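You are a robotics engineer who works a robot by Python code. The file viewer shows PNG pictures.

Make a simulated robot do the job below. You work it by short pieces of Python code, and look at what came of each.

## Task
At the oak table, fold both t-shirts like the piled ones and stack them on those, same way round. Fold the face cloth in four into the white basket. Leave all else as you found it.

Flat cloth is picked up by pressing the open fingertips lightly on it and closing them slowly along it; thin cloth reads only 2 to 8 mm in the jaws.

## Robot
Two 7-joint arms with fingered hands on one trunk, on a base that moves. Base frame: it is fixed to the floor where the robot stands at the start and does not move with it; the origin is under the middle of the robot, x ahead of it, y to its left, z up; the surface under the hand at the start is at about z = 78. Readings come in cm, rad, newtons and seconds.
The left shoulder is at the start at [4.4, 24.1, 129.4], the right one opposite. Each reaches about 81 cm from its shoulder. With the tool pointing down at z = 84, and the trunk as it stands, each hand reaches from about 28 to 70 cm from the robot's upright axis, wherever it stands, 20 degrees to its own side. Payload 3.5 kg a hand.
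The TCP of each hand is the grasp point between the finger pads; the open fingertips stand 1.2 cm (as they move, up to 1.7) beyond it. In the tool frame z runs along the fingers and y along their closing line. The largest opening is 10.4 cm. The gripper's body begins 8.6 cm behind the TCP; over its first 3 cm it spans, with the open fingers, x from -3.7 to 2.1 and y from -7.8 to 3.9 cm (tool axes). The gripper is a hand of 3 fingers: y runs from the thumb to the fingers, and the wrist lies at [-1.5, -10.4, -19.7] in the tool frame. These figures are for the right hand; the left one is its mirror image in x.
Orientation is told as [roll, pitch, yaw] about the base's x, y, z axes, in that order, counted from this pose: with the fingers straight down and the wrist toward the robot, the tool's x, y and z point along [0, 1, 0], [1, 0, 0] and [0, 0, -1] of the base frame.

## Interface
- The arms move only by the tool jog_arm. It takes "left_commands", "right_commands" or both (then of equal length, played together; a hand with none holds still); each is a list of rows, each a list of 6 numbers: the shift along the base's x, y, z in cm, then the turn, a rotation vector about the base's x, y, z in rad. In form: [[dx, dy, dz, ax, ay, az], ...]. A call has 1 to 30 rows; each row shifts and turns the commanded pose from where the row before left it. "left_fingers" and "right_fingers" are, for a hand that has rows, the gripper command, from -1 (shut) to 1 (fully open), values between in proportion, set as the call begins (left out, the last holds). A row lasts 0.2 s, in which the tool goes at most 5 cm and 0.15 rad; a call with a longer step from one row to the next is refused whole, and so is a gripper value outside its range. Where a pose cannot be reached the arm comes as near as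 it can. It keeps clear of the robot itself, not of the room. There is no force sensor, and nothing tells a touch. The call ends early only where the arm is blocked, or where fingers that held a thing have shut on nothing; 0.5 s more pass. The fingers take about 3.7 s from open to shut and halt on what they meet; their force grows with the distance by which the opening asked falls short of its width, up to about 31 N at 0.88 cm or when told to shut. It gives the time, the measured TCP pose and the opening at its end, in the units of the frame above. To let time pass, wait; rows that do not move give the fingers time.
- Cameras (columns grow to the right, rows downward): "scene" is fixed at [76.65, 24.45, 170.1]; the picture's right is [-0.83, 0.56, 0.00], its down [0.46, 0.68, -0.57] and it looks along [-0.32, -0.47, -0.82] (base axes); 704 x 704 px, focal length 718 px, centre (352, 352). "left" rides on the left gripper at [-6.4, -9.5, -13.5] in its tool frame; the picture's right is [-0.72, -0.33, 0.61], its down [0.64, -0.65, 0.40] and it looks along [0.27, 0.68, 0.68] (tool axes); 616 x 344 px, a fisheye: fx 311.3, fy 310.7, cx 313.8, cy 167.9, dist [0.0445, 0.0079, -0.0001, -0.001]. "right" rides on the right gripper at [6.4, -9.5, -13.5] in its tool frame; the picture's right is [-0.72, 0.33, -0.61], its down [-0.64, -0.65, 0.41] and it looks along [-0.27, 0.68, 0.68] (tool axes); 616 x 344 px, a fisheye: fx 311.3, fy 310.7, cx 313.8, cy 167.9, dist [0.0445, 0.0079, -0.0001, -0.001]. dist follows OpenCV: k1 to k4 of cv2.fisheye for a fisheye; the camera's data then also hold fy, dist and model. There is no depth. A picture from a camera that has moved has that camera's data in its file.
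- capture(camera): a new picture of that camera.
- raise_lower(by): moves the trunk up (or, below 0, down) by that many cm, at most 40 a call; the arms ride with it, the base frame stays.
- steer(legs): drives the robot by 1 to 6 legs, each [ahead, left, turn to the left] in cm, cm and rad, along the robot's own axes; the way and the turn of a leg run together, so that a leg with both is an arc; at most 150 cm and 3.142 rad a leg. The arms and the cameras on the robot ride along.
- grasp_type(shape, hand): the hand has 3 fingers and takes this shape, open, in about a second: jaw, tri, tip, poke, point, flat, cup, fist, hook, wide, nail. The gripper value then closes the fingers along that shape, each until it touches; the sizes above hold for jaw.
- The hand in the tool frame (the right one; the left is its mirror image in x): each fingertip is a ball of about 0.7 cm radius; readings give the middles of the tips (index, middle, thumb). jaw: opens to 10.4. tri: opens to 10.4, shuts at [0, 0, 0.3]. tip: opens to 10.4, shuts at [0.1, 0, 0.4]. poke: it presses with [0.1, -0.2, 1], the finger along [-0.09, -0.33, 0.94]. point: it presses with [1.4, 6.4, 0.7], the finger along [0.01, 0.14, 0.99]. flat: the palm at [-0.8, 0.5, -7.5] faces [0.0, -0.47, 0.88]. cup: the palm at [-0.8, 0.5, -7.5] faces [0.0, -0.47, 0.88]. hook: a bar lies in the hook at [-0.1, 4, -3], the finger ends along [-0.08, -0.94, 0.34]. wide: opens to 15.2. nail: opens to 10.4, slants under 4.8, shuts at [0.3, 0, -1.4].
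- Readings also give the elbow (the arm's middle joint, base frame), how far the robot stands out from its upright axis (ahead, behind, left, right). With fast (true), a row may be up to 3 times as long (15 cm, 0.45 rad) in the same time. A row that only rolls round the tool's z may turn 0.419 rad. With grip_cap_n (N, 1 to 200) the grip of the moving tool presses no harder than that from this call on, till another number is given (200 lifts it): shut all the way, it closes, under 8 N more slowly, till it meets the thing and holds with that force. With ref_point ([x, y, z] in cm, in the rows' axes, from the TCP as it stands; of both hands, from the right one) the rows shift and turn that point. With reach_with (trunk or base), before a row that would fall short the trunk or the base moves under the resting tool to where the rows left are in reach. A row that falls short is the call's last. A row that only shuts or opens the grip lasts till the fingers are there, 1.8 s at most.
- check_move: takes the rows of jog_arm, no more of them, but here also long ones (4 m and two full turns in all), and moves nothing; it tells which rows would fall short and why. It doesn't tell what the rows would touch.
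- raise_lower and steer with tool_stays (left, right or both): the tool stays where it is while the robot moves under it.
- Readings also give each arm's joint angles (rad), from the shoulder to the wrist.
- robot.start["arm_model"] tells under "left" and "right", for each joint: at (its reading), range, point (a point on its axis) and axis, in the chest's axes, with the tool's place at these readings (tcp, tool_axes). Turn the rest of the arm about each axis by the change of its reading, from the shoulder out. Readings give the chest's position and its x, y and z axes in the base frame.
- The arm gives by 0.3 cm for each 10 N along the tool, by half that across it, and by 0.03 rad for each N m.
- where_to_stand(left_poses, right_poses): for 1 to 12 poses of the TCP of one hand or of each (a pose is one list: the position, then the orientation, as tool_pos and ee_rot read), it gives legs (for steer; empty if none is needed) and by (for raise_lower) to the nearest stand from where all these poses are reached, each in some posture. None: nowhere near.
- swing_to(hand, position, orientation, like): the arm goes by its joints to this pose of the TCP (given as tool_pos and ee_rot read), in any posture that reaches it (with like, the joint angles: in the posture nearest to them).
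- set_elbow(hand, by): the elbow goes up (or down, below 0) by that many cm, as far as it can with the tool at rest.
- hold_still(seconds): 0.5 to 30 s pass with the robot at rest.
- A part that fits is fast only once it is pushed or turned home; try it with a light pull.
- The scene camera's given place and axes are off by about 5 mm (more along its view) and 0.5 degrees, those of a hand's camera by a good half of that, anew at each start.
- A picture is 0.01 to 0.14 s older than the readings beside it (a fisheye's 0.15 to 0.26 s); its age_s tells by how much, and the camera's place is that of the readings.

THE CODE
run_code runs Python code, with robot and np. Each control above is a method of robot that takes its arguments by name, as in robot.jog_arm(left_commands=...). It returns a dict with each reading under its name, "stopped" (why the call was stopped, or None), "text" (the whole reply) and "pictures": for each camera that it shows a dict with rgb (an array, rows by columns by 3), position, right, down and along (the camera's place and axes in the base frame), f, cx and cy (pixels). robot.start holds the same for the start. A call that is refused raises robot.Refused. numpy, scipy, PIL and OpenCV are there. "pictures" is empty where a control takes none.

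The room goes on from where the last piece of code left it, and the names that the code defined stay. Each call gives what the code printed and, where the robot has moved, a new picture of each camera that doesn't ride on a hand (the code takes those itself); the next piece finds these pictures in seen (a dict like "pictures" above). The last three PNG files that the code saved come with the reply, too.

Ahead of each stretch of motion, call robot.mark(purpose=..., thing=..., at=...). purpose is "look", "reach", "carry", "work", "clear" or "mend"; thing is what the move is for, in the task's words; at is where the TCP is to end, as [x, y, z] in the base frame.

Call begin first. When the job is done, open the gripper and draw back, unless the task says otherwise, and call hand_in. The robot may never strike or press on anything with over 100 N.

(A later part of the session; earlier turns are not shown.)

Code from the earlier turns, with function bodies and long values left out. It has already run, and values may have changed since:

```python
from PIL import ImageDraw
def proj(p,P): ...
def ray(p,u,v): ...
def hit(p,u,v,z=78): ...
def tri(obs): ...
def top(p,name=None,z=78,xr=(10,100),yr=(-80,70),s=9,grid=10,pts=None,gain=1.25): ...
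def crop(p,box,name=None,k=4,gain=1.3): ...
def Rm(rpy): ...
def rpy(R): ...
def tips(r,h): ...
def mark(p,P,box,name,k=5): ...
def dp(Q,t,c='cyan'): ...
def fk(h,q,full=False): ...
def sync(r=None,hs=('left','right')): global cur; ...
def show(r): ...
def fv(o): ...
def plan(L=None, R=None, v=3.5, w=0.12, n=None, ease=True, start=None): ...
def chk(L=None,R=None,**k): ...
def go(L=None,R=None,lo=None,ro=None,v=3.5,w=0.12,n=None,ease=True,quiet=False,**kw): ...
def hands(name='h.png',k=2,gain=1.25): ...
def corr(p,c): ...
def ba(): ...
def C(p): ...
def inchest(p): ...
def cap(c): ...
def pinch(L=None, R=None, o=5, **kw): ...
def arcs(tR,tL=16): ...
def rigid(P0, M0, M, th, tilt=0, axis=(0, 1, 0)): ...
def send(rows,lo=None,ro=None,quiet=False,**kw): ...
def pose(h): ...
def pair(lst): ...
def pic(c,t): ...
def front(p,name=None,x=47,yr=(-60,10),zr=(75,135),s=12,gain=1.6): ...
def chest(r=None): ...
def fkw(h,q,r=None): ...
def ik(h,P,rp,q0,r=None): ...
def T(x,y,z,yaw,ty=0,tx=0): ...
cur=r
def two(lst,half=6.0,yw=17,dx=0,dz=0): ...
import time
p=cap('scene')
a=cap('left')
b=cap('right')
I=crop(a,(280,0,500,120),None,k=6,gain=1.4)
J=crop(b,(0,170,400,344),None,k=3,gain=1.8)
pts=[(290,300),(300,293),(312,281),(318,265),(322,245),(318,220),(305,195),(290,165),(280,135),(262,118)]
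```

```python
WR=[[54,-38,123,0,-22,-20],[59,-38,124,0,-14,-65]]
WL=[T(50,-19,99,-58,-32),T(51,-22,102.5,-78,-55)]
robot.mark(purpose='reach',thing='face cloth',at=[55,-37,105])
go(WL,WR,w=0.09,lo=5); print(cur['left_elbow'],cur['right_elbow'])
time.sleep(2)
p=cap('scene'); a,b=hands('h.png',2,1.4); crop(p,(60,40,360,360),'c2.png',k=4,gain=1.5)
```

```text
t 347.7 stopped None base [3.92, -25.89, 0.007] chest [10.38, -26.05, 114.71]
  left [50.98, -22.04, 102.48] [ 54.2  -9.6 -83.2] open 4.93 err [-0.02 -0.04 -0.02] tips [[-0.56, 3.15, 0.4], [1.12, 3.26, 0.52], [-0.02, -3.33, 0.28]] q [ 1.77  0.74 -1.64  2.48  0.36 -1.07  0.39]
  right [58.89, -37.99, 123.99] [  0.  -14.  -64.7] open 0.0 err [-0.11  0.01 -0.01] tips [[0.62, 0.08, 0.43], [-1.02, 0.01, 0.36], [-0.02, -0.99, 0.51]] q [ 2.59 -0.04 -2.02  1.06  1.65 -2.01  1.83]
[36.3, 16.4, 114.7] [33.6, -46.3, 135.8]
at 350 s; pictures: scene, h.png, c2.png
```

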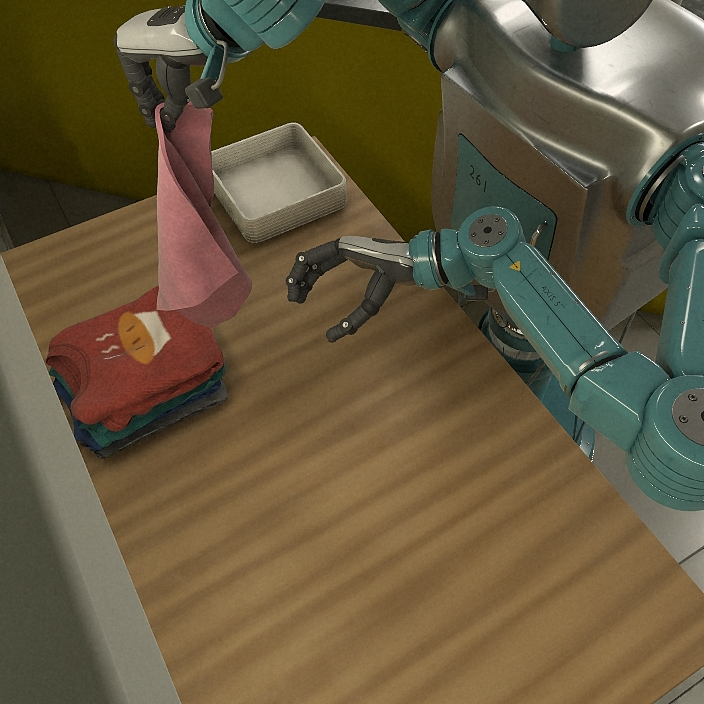

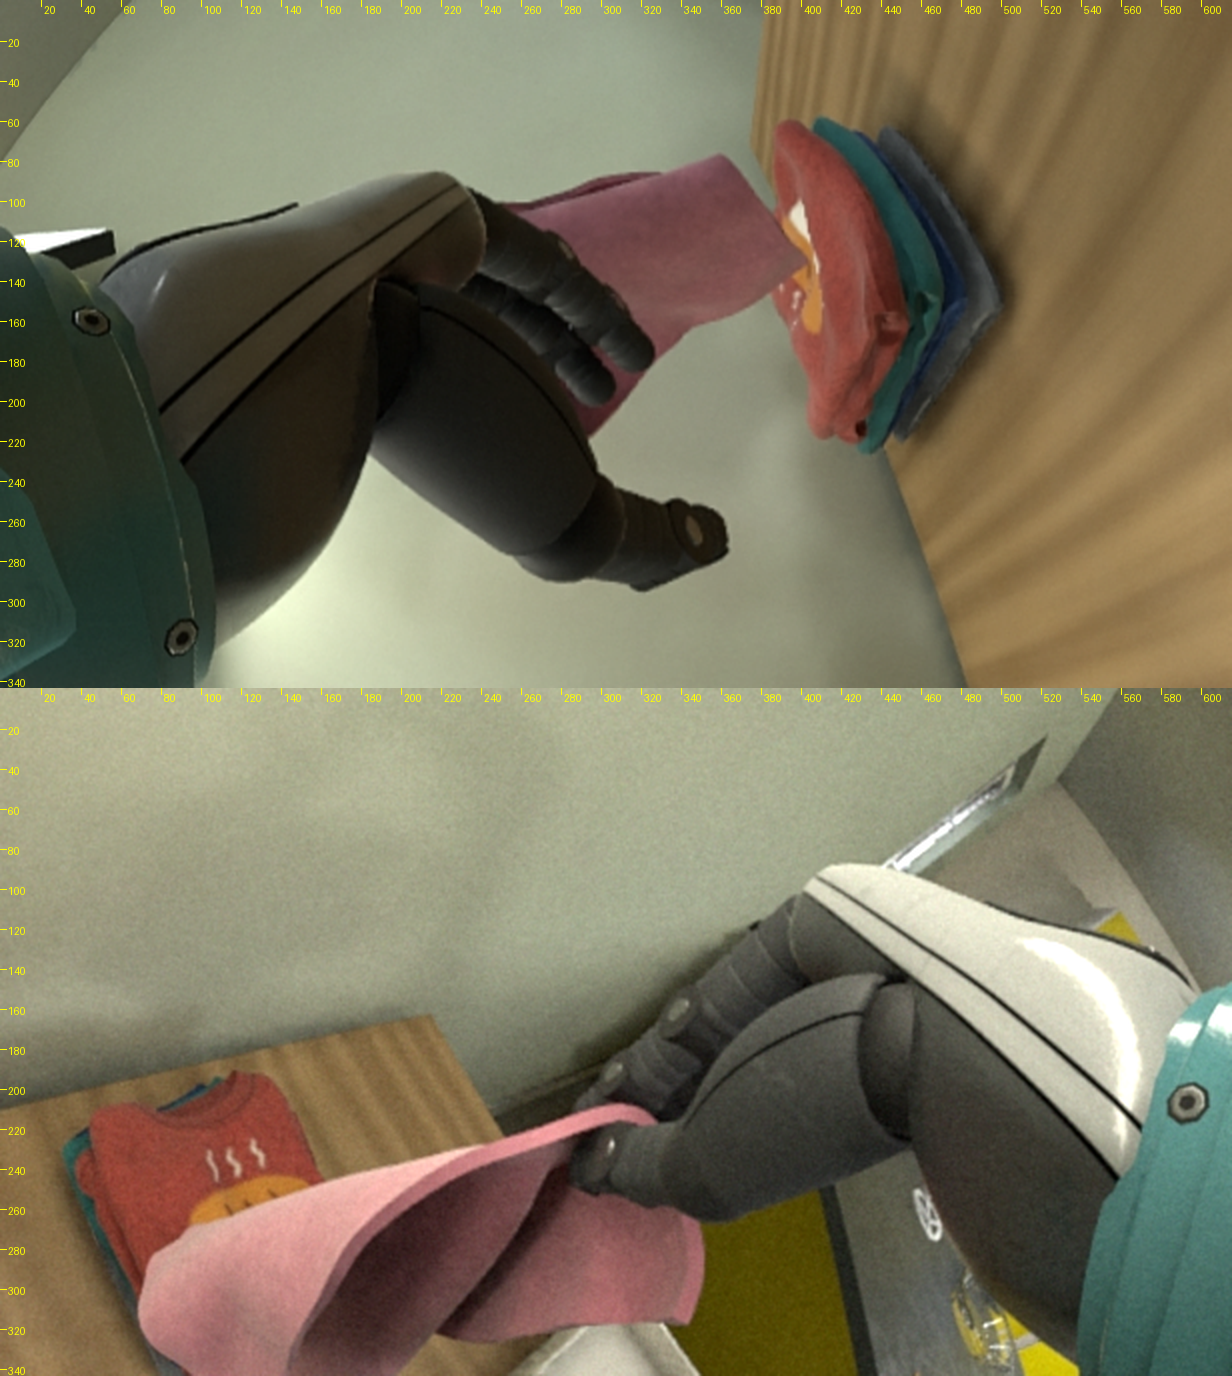

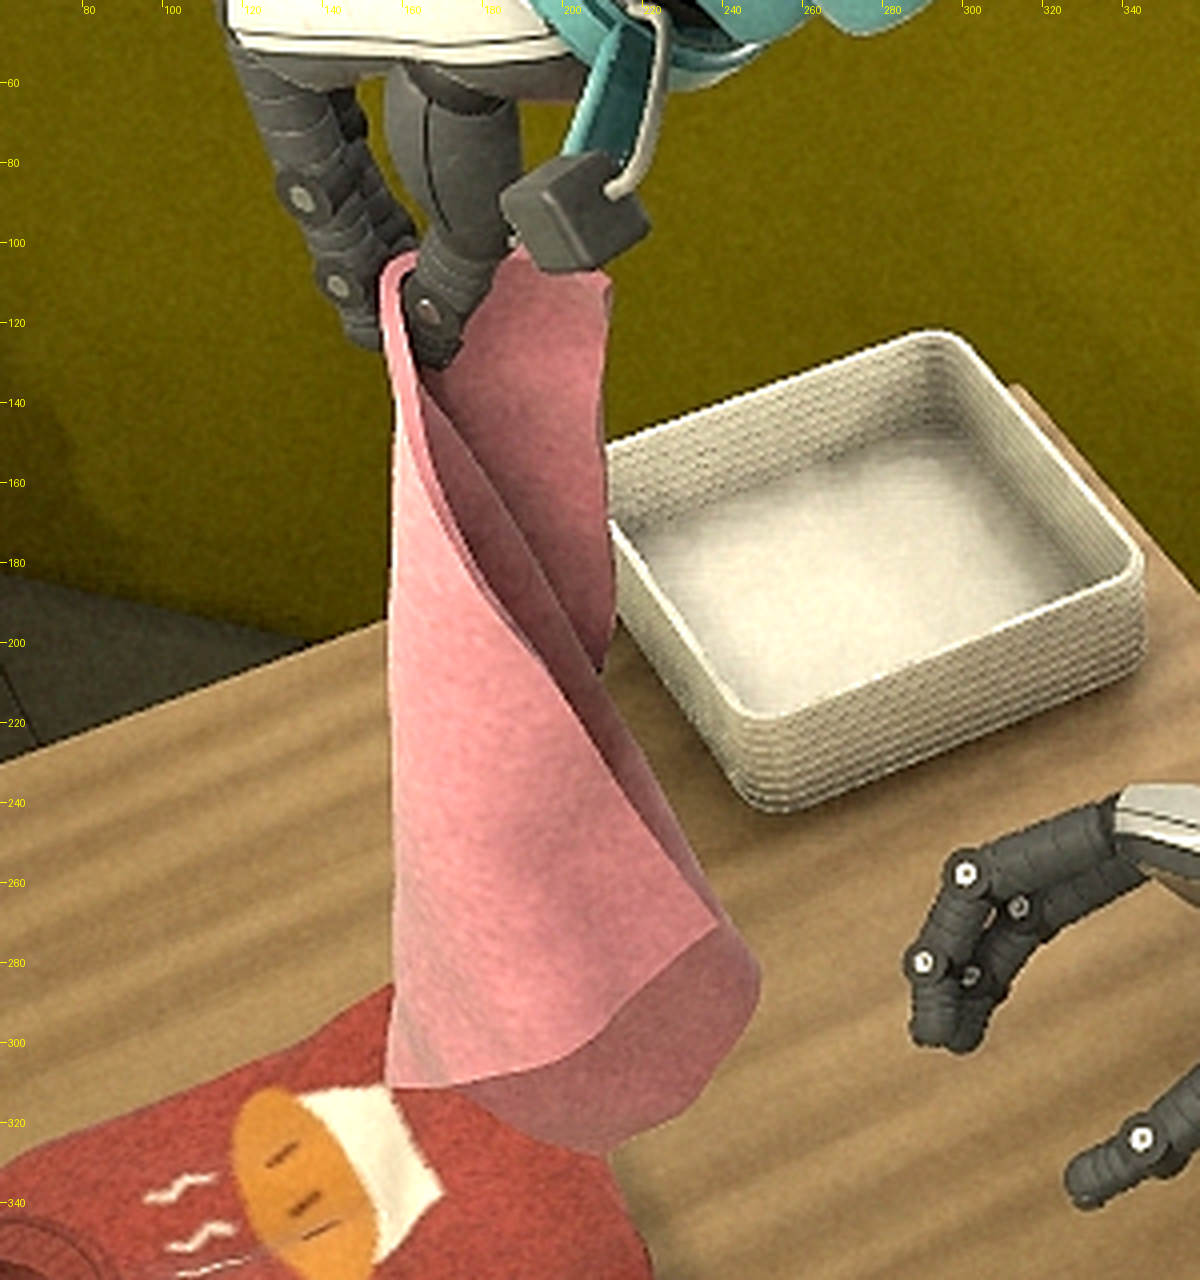

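```python
p=cap('scene'); a=cap('left'); b=cap('right')
crop(p,(140,90,290,340),'c2.png',k=5,gain=1.5); I=crop(a,(180,50,440,300),None,k=5,gain=1.8); J=crop(b,(40,170,400,344),None,k=3,gain=1.4)
pts=[(163,145),(175,180),(190,200),(210,228),(238,270),(215,288),(195,305),(158,311),(249,286),(210,327)]
for im,cam,box,k in((I,a,(180,50),5),(J,b,(40,170),3)):
    D=ImageDraw.Draw(im)
    for i,uv in enumerate(pts):
        zs=np.arange(88,126,1.); P=np.array([hit(C(p),*uv,z) for z in zs]); q=(proj(C(cam),P)-box+.5)*k
        D.line([tuple(x) for x in q],fill=(0,255,255),width=1)
        for z,x in zip(zs,q):
            if z%2==0: D.text(tuple(x),'%d:%d'%(i,z),fill='yellow')
I.save('c.png'); J.save('c3.png')
for z in (100,102,104,106,108): print(z,hit(C(p),238,270,z).round(1),np.linalg.norm(hit(C(p),238,270,z)-[58.9,-38,124]).round(1))
```

```text
100 [ 55.  -35.3 100. ] 24.5
102 [ 55.6 -33.6 102. ] 22.7
104 [ 56.2 -31.9 104. ] 21.1
106 [ 56.9 -30.2 106. ] 19.7
108 [ 57.5 -28.5 108. ] 18.7
at 353 s; pictures: c2.png, c.png, c3.png
```

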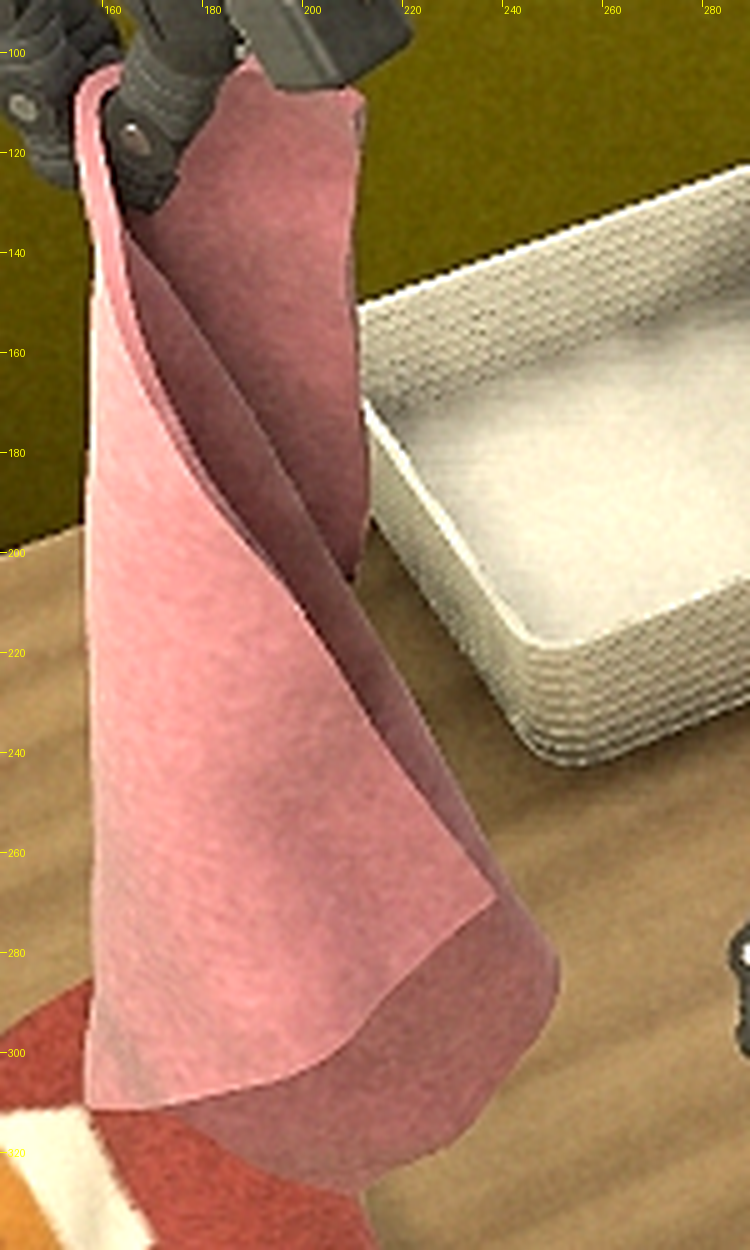

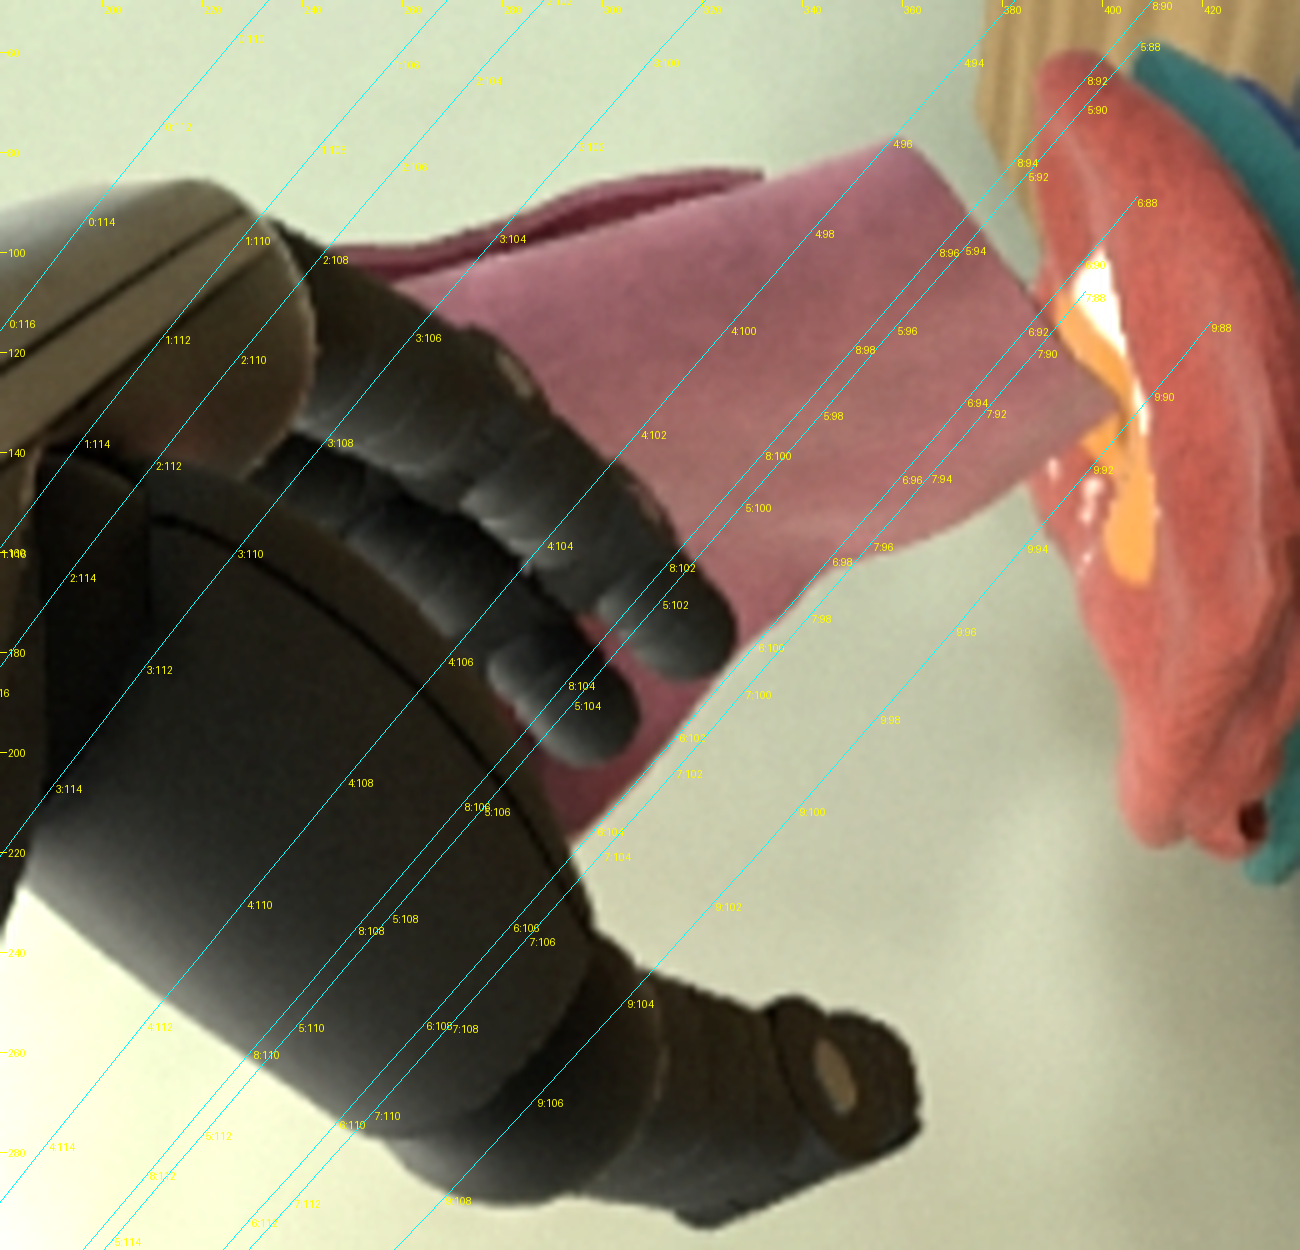

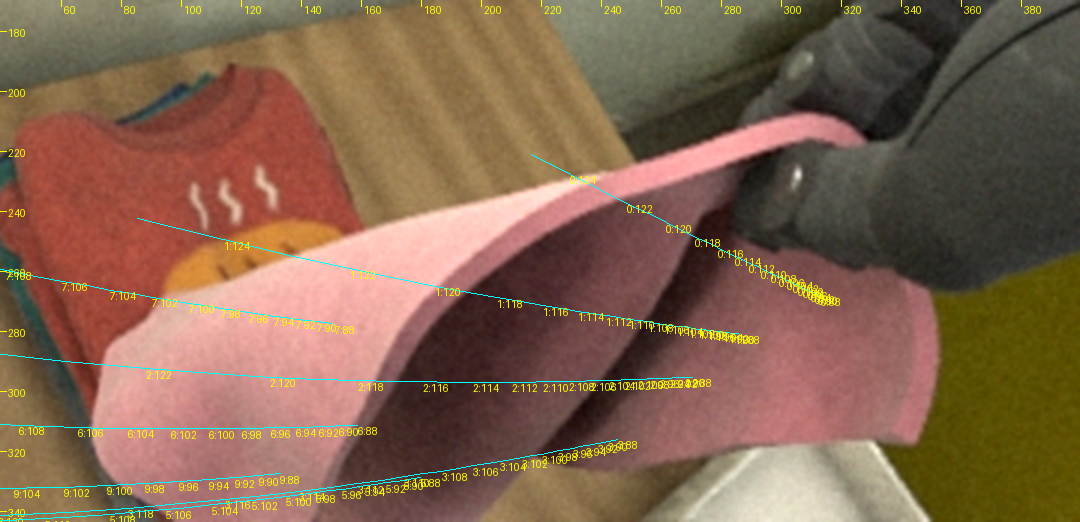

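```python
for uv,z in (((163,145),123.5),((175,180),120),((190,200),117.8),((210,228),112.5),((238,270),106.5),((195,305),105.7),((158,311),102),((249,286),96)): print(hit(C(p),*uv,z).round(1))
WL=[T(52,-26,106,-85,-68),T(53,-29.8,108.5,-90,-80)]
if chk(WL+[T(60,-29.3,108,-90,-80)]):
    go(WL,None,lo=6,v=2.5,w=0.1); print(cur['left_elbow'])
    p=cap('scene'); a=cap('left'); b=cap('right'); crop(a,(0,0,616,344),'c.png',k=2,gain=1.6); crop(p,(140,90,340,340),'c2.png',k=5,gain=1.5)
```

```text
[ 60.6 -33.8 123.5]
[ 60.7 -32.6 120. ]
[ 60.1 -31.4 117.8]
[ 58.5 -31.8 112.5]
[ 57.  -29.8 106.5]
[ 63.4 -28.5 105.7]
[ 66.7 -33.2 102. ]
[ 53.9 -35.4  96. ]
8 rows: every row is in reach
t 354.9 stopped None base [3.93, -25.89, 0.007] chest [10.41, -26.04, 114.68]
  left [53.04, -29.83, 108.44] [ 79.9  -0.2 -89.9] open 5.79 err [ 0.04 -0.03 -0.06] tips [[-0.62, 3.72, 0.38], [1.14, 3.7, 0.35], [-0.05, -3.83, 0.37]] q [ 1.86  0.4  -1.7   2.35  0.11 -1.27  0.21]
  right [58.91, -37.97, 123.97] [  0.  -14.1 -64.6] open 0.0 err [-0.09  0.03 -0.03] tips [[0.62, 0.08, 0.43], [-1.02, 0.01, 0.36], [-0.02, -0.99, 0.51]] q [ 2.59 -0.03 -2.02  1.06  1.65 -2.01  1.83]
[40.9, 7.4, 117.1]
at 355 s; pictures: scene, c.png, c2.png
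```

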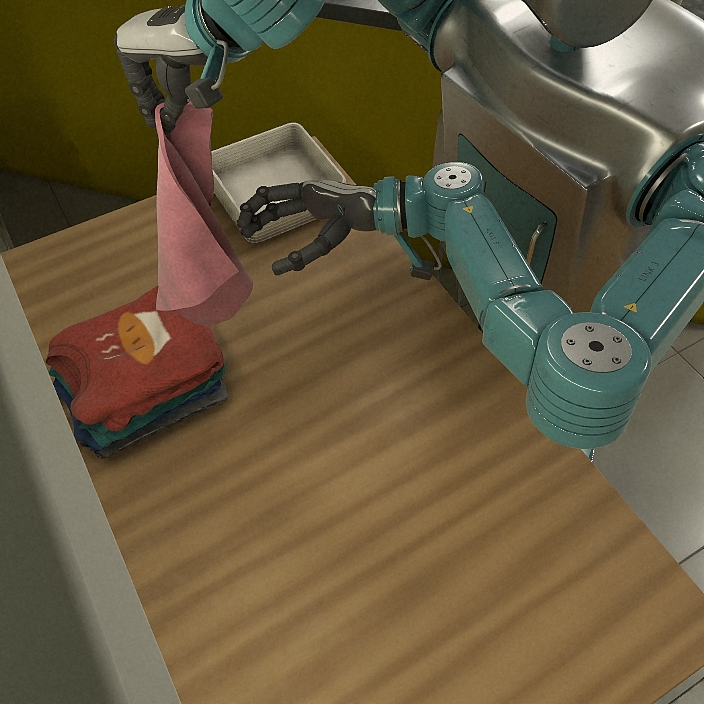

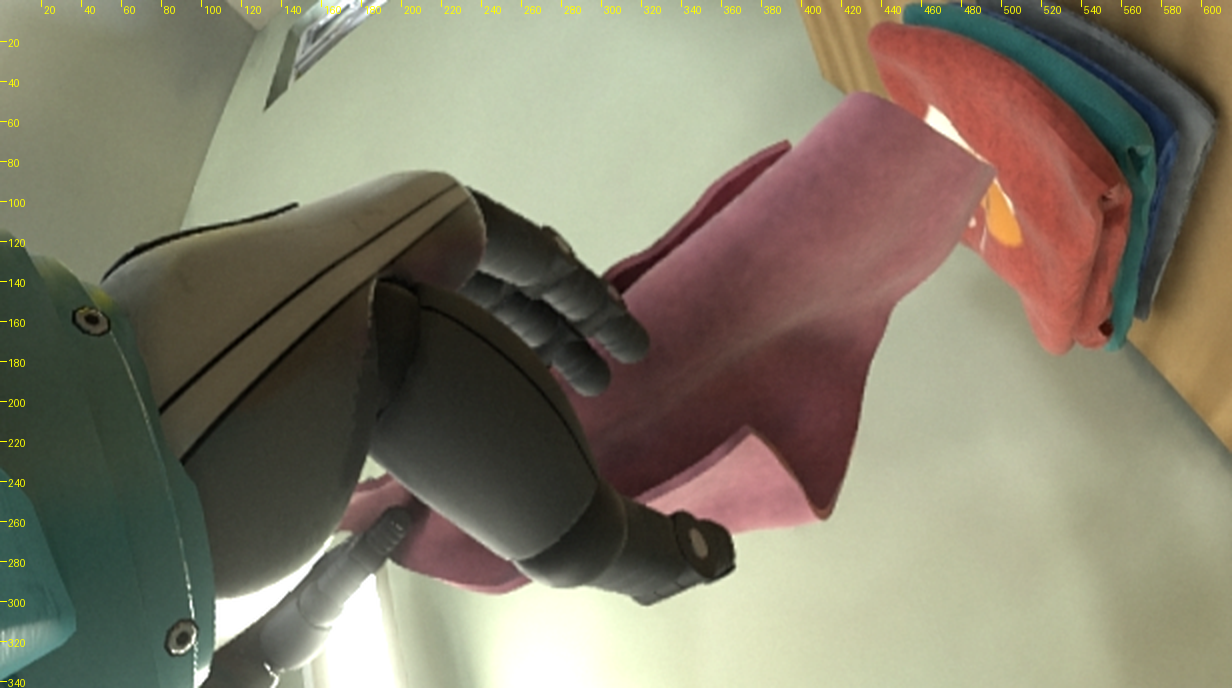

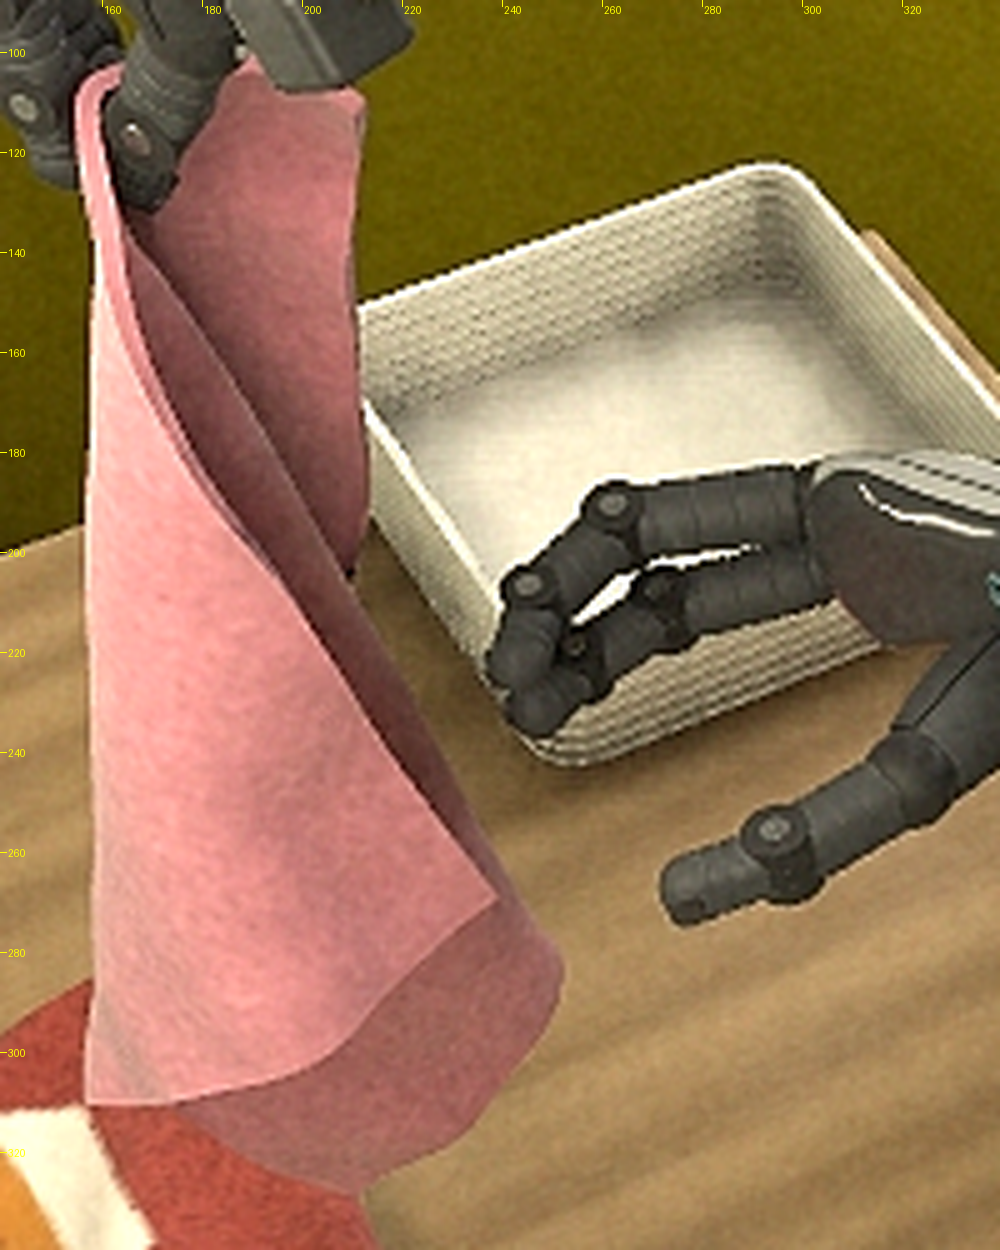

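```python
print('D',tri([(C(p),238.5,269),(C(a),373,213)]))
print('bend',tri([(C(p),185,308),(C(a),411,258)]))
def match(uv,curve,zr=(100,120)):
    curve=np.array(curve,float); cc=np.concatenate([np.linspace(curve[i],curve[i+1],30) for i in range(len(curve)-1)])
    zs=np.arange(*zr,.05); P=np.array([hit(C(p),*uv,z) for z in zs]); q=proj(C(a),P)
    d=np.linalg.norm(q[:,None]-cc[None],axis=2).min(1); i=d.argmin(); return P[i].round(1),d[i].round(1)
for uv in [(228,255),(218,240),(210,228)]: print(match(uv,[(373,213),(355,228),(337,238),(318,249)]))
for uv in [(225,280),(215,289),(207,298)]: print(match(uv,[(373,213),(390,229),(402,245),(411,258)]))
print('central',match((250,280),[(426,46),(400,80),(350,120),(310,150)],(90,112)))
```

```text
D (array([ 56.52759684, -30.73188873, 105.9318195 ]), [array([-0. , -2.5]), array([4.4, 1.2])])
bend (array([ 64.32784904, -29.3932709 , 105.62098044]), [array([-0.7, -3.8]), array([5. , 1.6])])
(array([ 57.3, -31.2, 107.9]), np.float64(0.2))
(array([ 58. , -31.7, 110.4]), np.float64(0.3))
(array([ 58.3, -32.5, 111.8]), np.float64(9.7))
(array([ 58.8, -29.9, 105.8]), np.float64(0.1))
(array([ 60.4, -29.3, 105.8]), np.float64(0.4))
(array([ 61.8, -28.7, 105.7]), np.float64(2.0))
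central (array([ 53.1, -36.7,  95.5]), np.float64(17.9))
at 355 s; pictures: none, as the robot has not moved
```

```python
R0=Rm([0,0,0])
def AX(pos,z,y):
    z=np.array(z,float); z/=np.linalg.norm(z); y=np.array(y,float); y-=z*(y@z); y/=np.linalg.norm(y)
    return list(pos)+list(np.degrees(rpy(np.c_[np.cross(y,z),y,z])))
WL=[AX([56.3,-30.8,108.5],[.97,.12,-.2],[.1,-.98,-.12]),AX([59.6,-30.3,108.1],[.95,.22,-.2],[.17,-.96,-.2])]
print(np.round(WL,1), Rm(np.radians(WL[1][3:])).round(2))
if chk(WL,v=1.5):
    go(WL,None,v=1.5,quiet=True)
    pinch([0,0,0],None,o=5.8)
    p=cap('scene'); a=cap('left'); crop(a,(0,0,616,344),'c.png',k=2,gain=1.6); crop(p,(120,90,320,340),'c2.png',k=5,gain=1.5)
```

```text
[[ 56.3 -30.8 108.5  78.3   6.9 -84.4]
 [ 59.6 -30.3 108.1  78.2  11.7 -79.4]] [[ 0.24  0.18  0.95]
 [-0.16 -0.96  0.22]
 [ 0.96 -0.2  -0.2 ]]
7 rows: every row is in reach
t 362.6 stopped None base [3.93, -25.89, 0.007] chest [10.41, -26.05, 114.66]
  left [59.65, -30.3, 108.06] [ 78.1  11.5 -79.5] open 0.0 err [ 0.05  0.   -0.04] tips [[-0.72, 0.35, 0.38], [1.1, 0.25, 0.44], [-0.04, -1.11, 0.41]] q [ 1.96  0.25 -1.72  2.04  0.39 -1.28  0.07]
  right [58.91, -37.99, 123.97] [  0.  -14.1 -64.7] open 0.0 err [-0.09  0.01 -0.03] tips [[0.62, 0.08, 0.43], [-1.02, 0.01, 0.36], [-0.02, -0.99, 0.51]] q [ 2.59 -0.03 -2.02  1.06  1.65 -2.01  1.83]
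at 363 s; pictures: scene, c.png, c2.png
```

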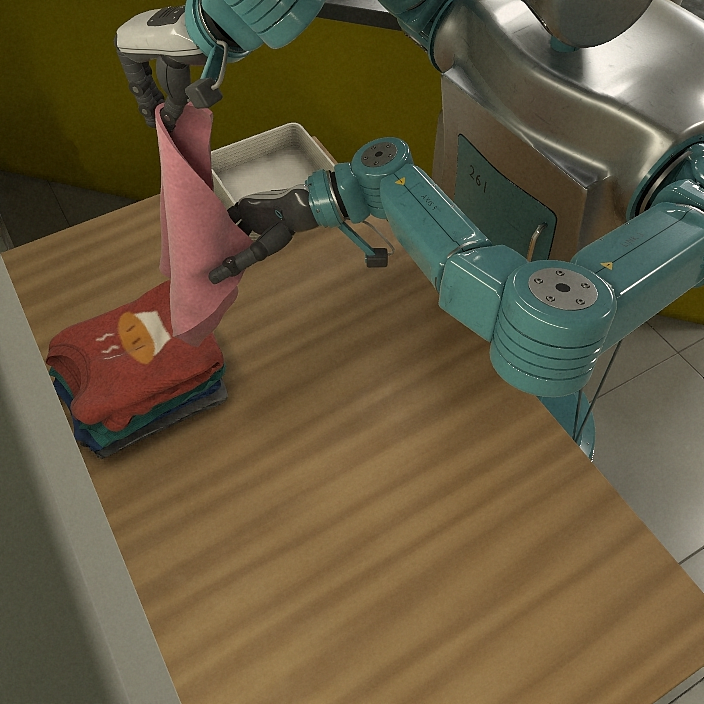

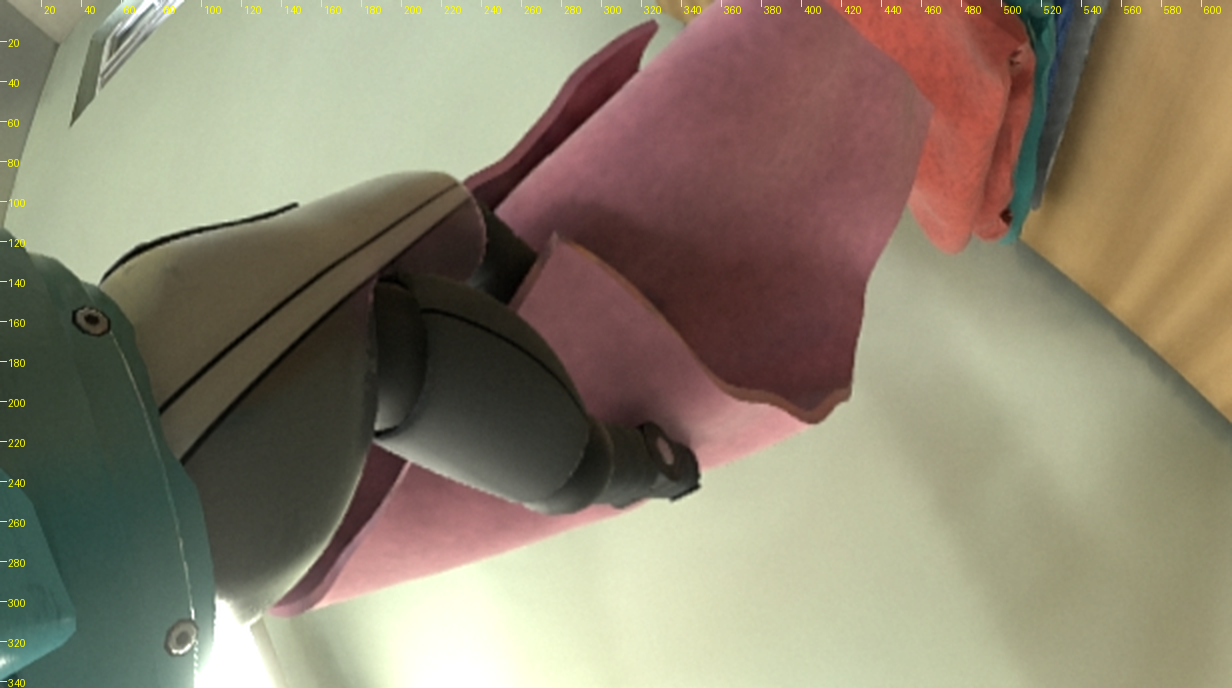

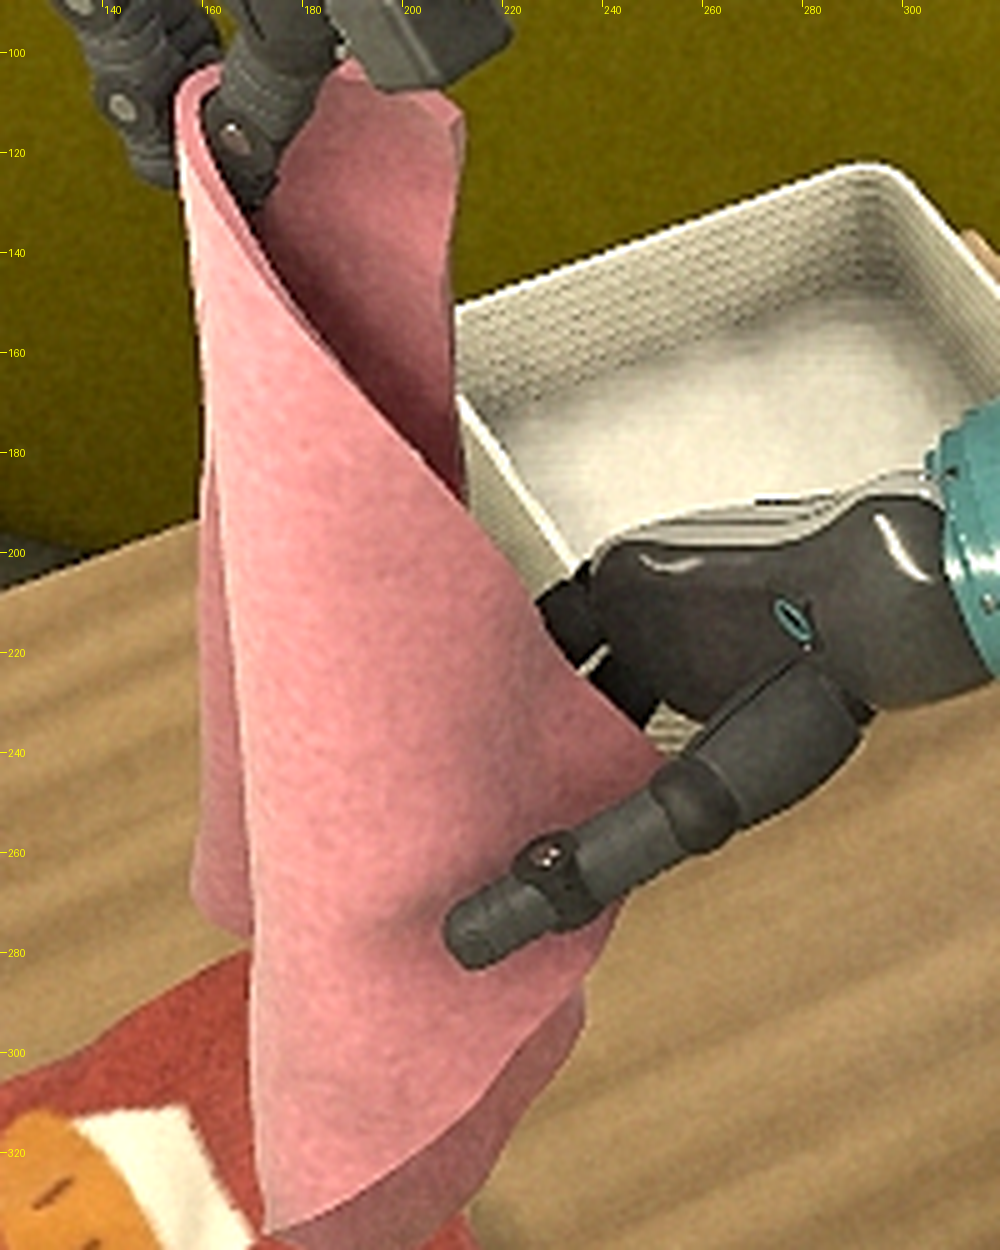

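```python
print(hit(C(p),253,241,107).round(1))
WR=[[60,-33,123.5,0,-14,-15],T(60.5,-26,121,40,-14),T(60,-23,115,85,-12)]
WL=[T(53.5,-26,108.5,-85,-62),T(45.5,-23,109.5,-88,-35),T(40.6,-23,112,-90,-8)]
for l,r_ in zip(WL,WR): print(np.linalg.norm(np.array(l[:3])-r_[:3]).round(1))
if chk(WL,WR,w=0.13):
    robot.mark(purpose='work',thing='face cloth',at=WR[-1][:3])
    go(WL,WR,w=0.13); print(cur['left_elbow'],cur['right_elbow'])
    p=cap('scene'); a,b=hands('h.png',2,1.4)
```

```text
[ 53.5 -32.4 107. ]
17.8
19.1
19.6
22 rows: every row is in reach
t 369.7 stopped None base [3.93, -25.89, 0.007] chest [10.48, -26.04, 114.52]
  left [40.71, -23.09, 111.97] [  7.9   0.  -89.8] open 0.0 err [ 0.11 -0.09 -0.03] tips [[-0.72, 0.4, 0.36], [1.1, 0.25, 0.44], [-0.04, -1.11, 0.41]] q [ 2.09  0.64 -1.3   2.09  1.95 -1.17 -0.06]
  right [59.92, -22.99, 114.89] [-11.6  -1.2  85. ] open 0.0 err [-0.08  0.01 -0.11] tips [[0.66, -0.01, 0.28], [-0.99, -0.04, 0.52], [-0.24, -1.01, 0.41]] q [ 2.12  0.25 -1.46  1.2   1.98 -1.2  -0.53]
[36.3, 13.9, 123.5] [40.4, -54.6, 125.1]
at 370 s; pictures: scene, h.png
```

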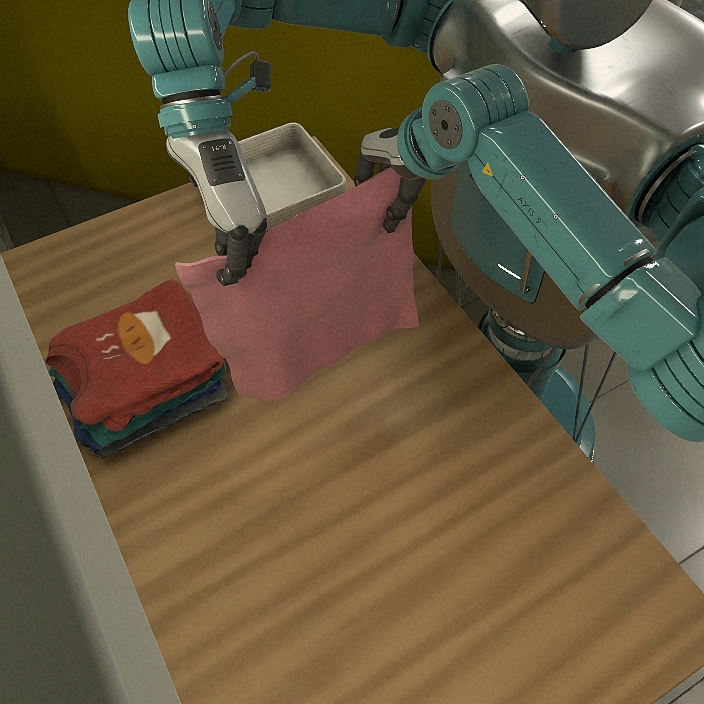

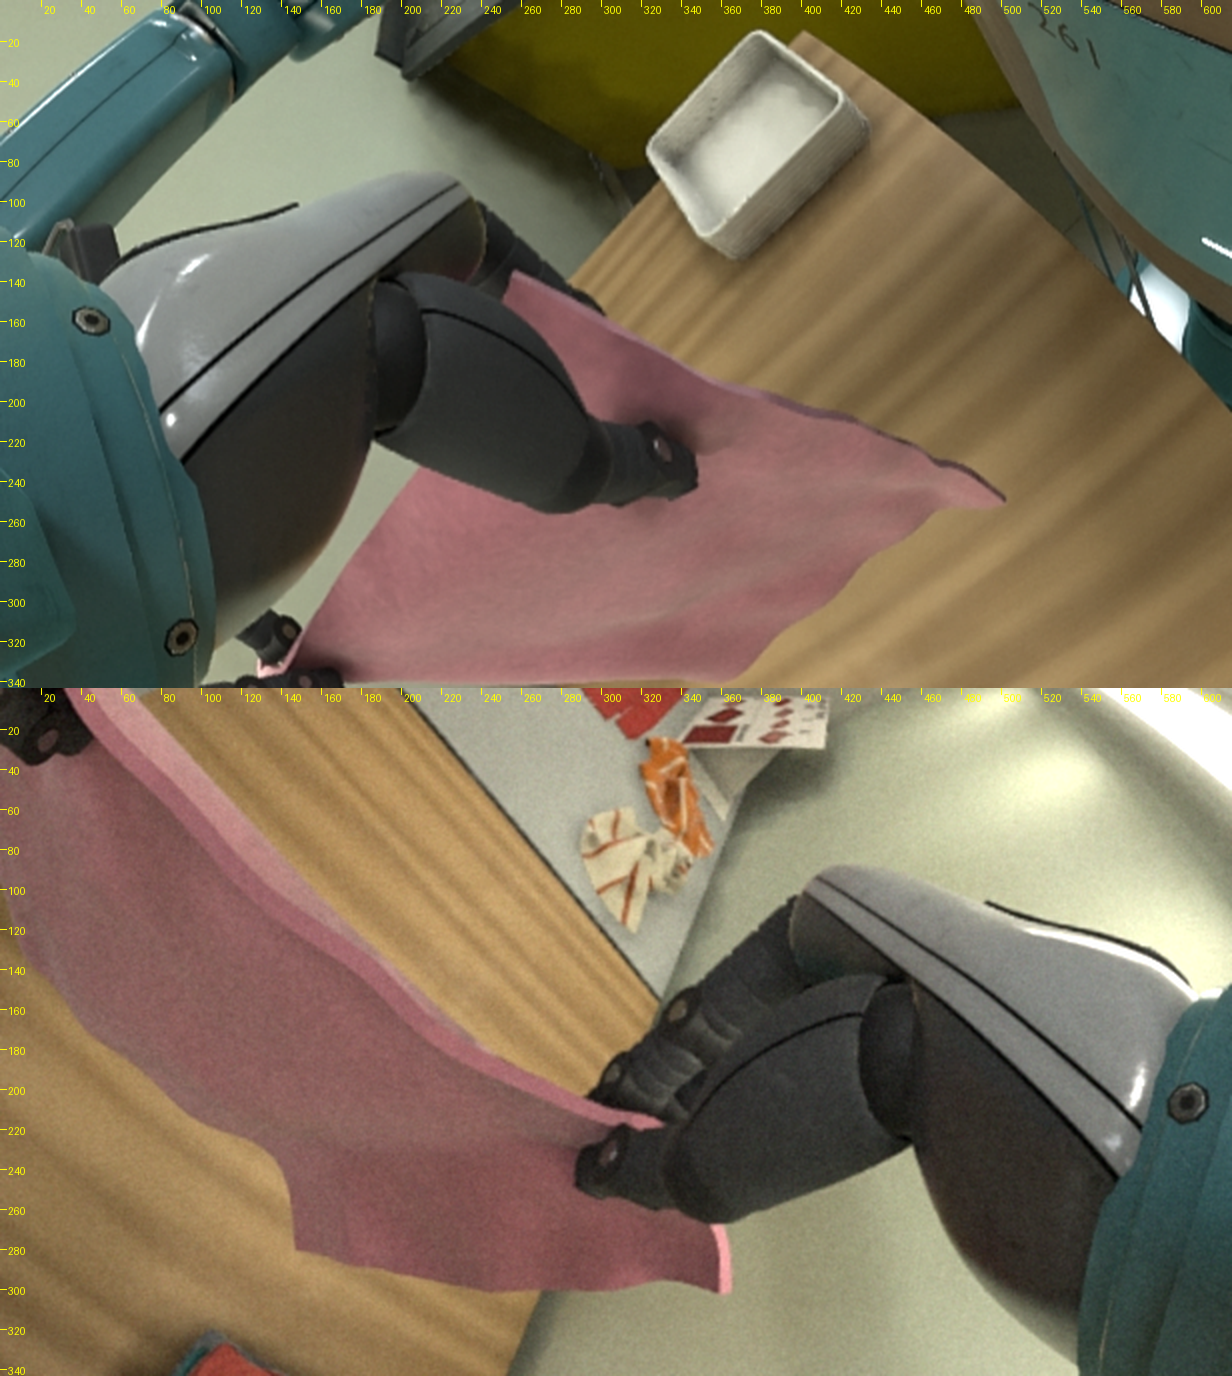

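```python
p=cap('scene'); a=cap('left'); b=cap('right')
crop(p,(160,150,440,420),'c2.png',k=4,gain=1.5)
print('A',tri([(C(p),175.5,263),(C(b),363,302)]))
print('E',tri([(C(p),237,394),(C(b),147,280)]))
print('G',tri([(C(p),419,326),(C(a),502,250)]))
print('D',tri([(C(p),391,168),(C(a),256,135)]))
hands('h.png',2,1.4);
```

```text
A (array([ 64.81372338, -25.59904095, 116.43774293]), [array([0.1, 0. ]), array([0. , 0.1])])
E (array([ 61.8448424 , -25.48761611,  88.97791045]), [array([2.1, 0.1]), array([1.1, 2. ])])
G (array([ 36.26841787, -20.62139435,  90.54347624]), [array([-1.3, -0.7]), array([1.8, 0.7])])
D (array([ 38.81152471, -25.35808884, 116.98858761]), [array([-0.4, -5.8]), array([ 7. , 10.5])])
at 373 s; pictures: c2.png, h.png
```

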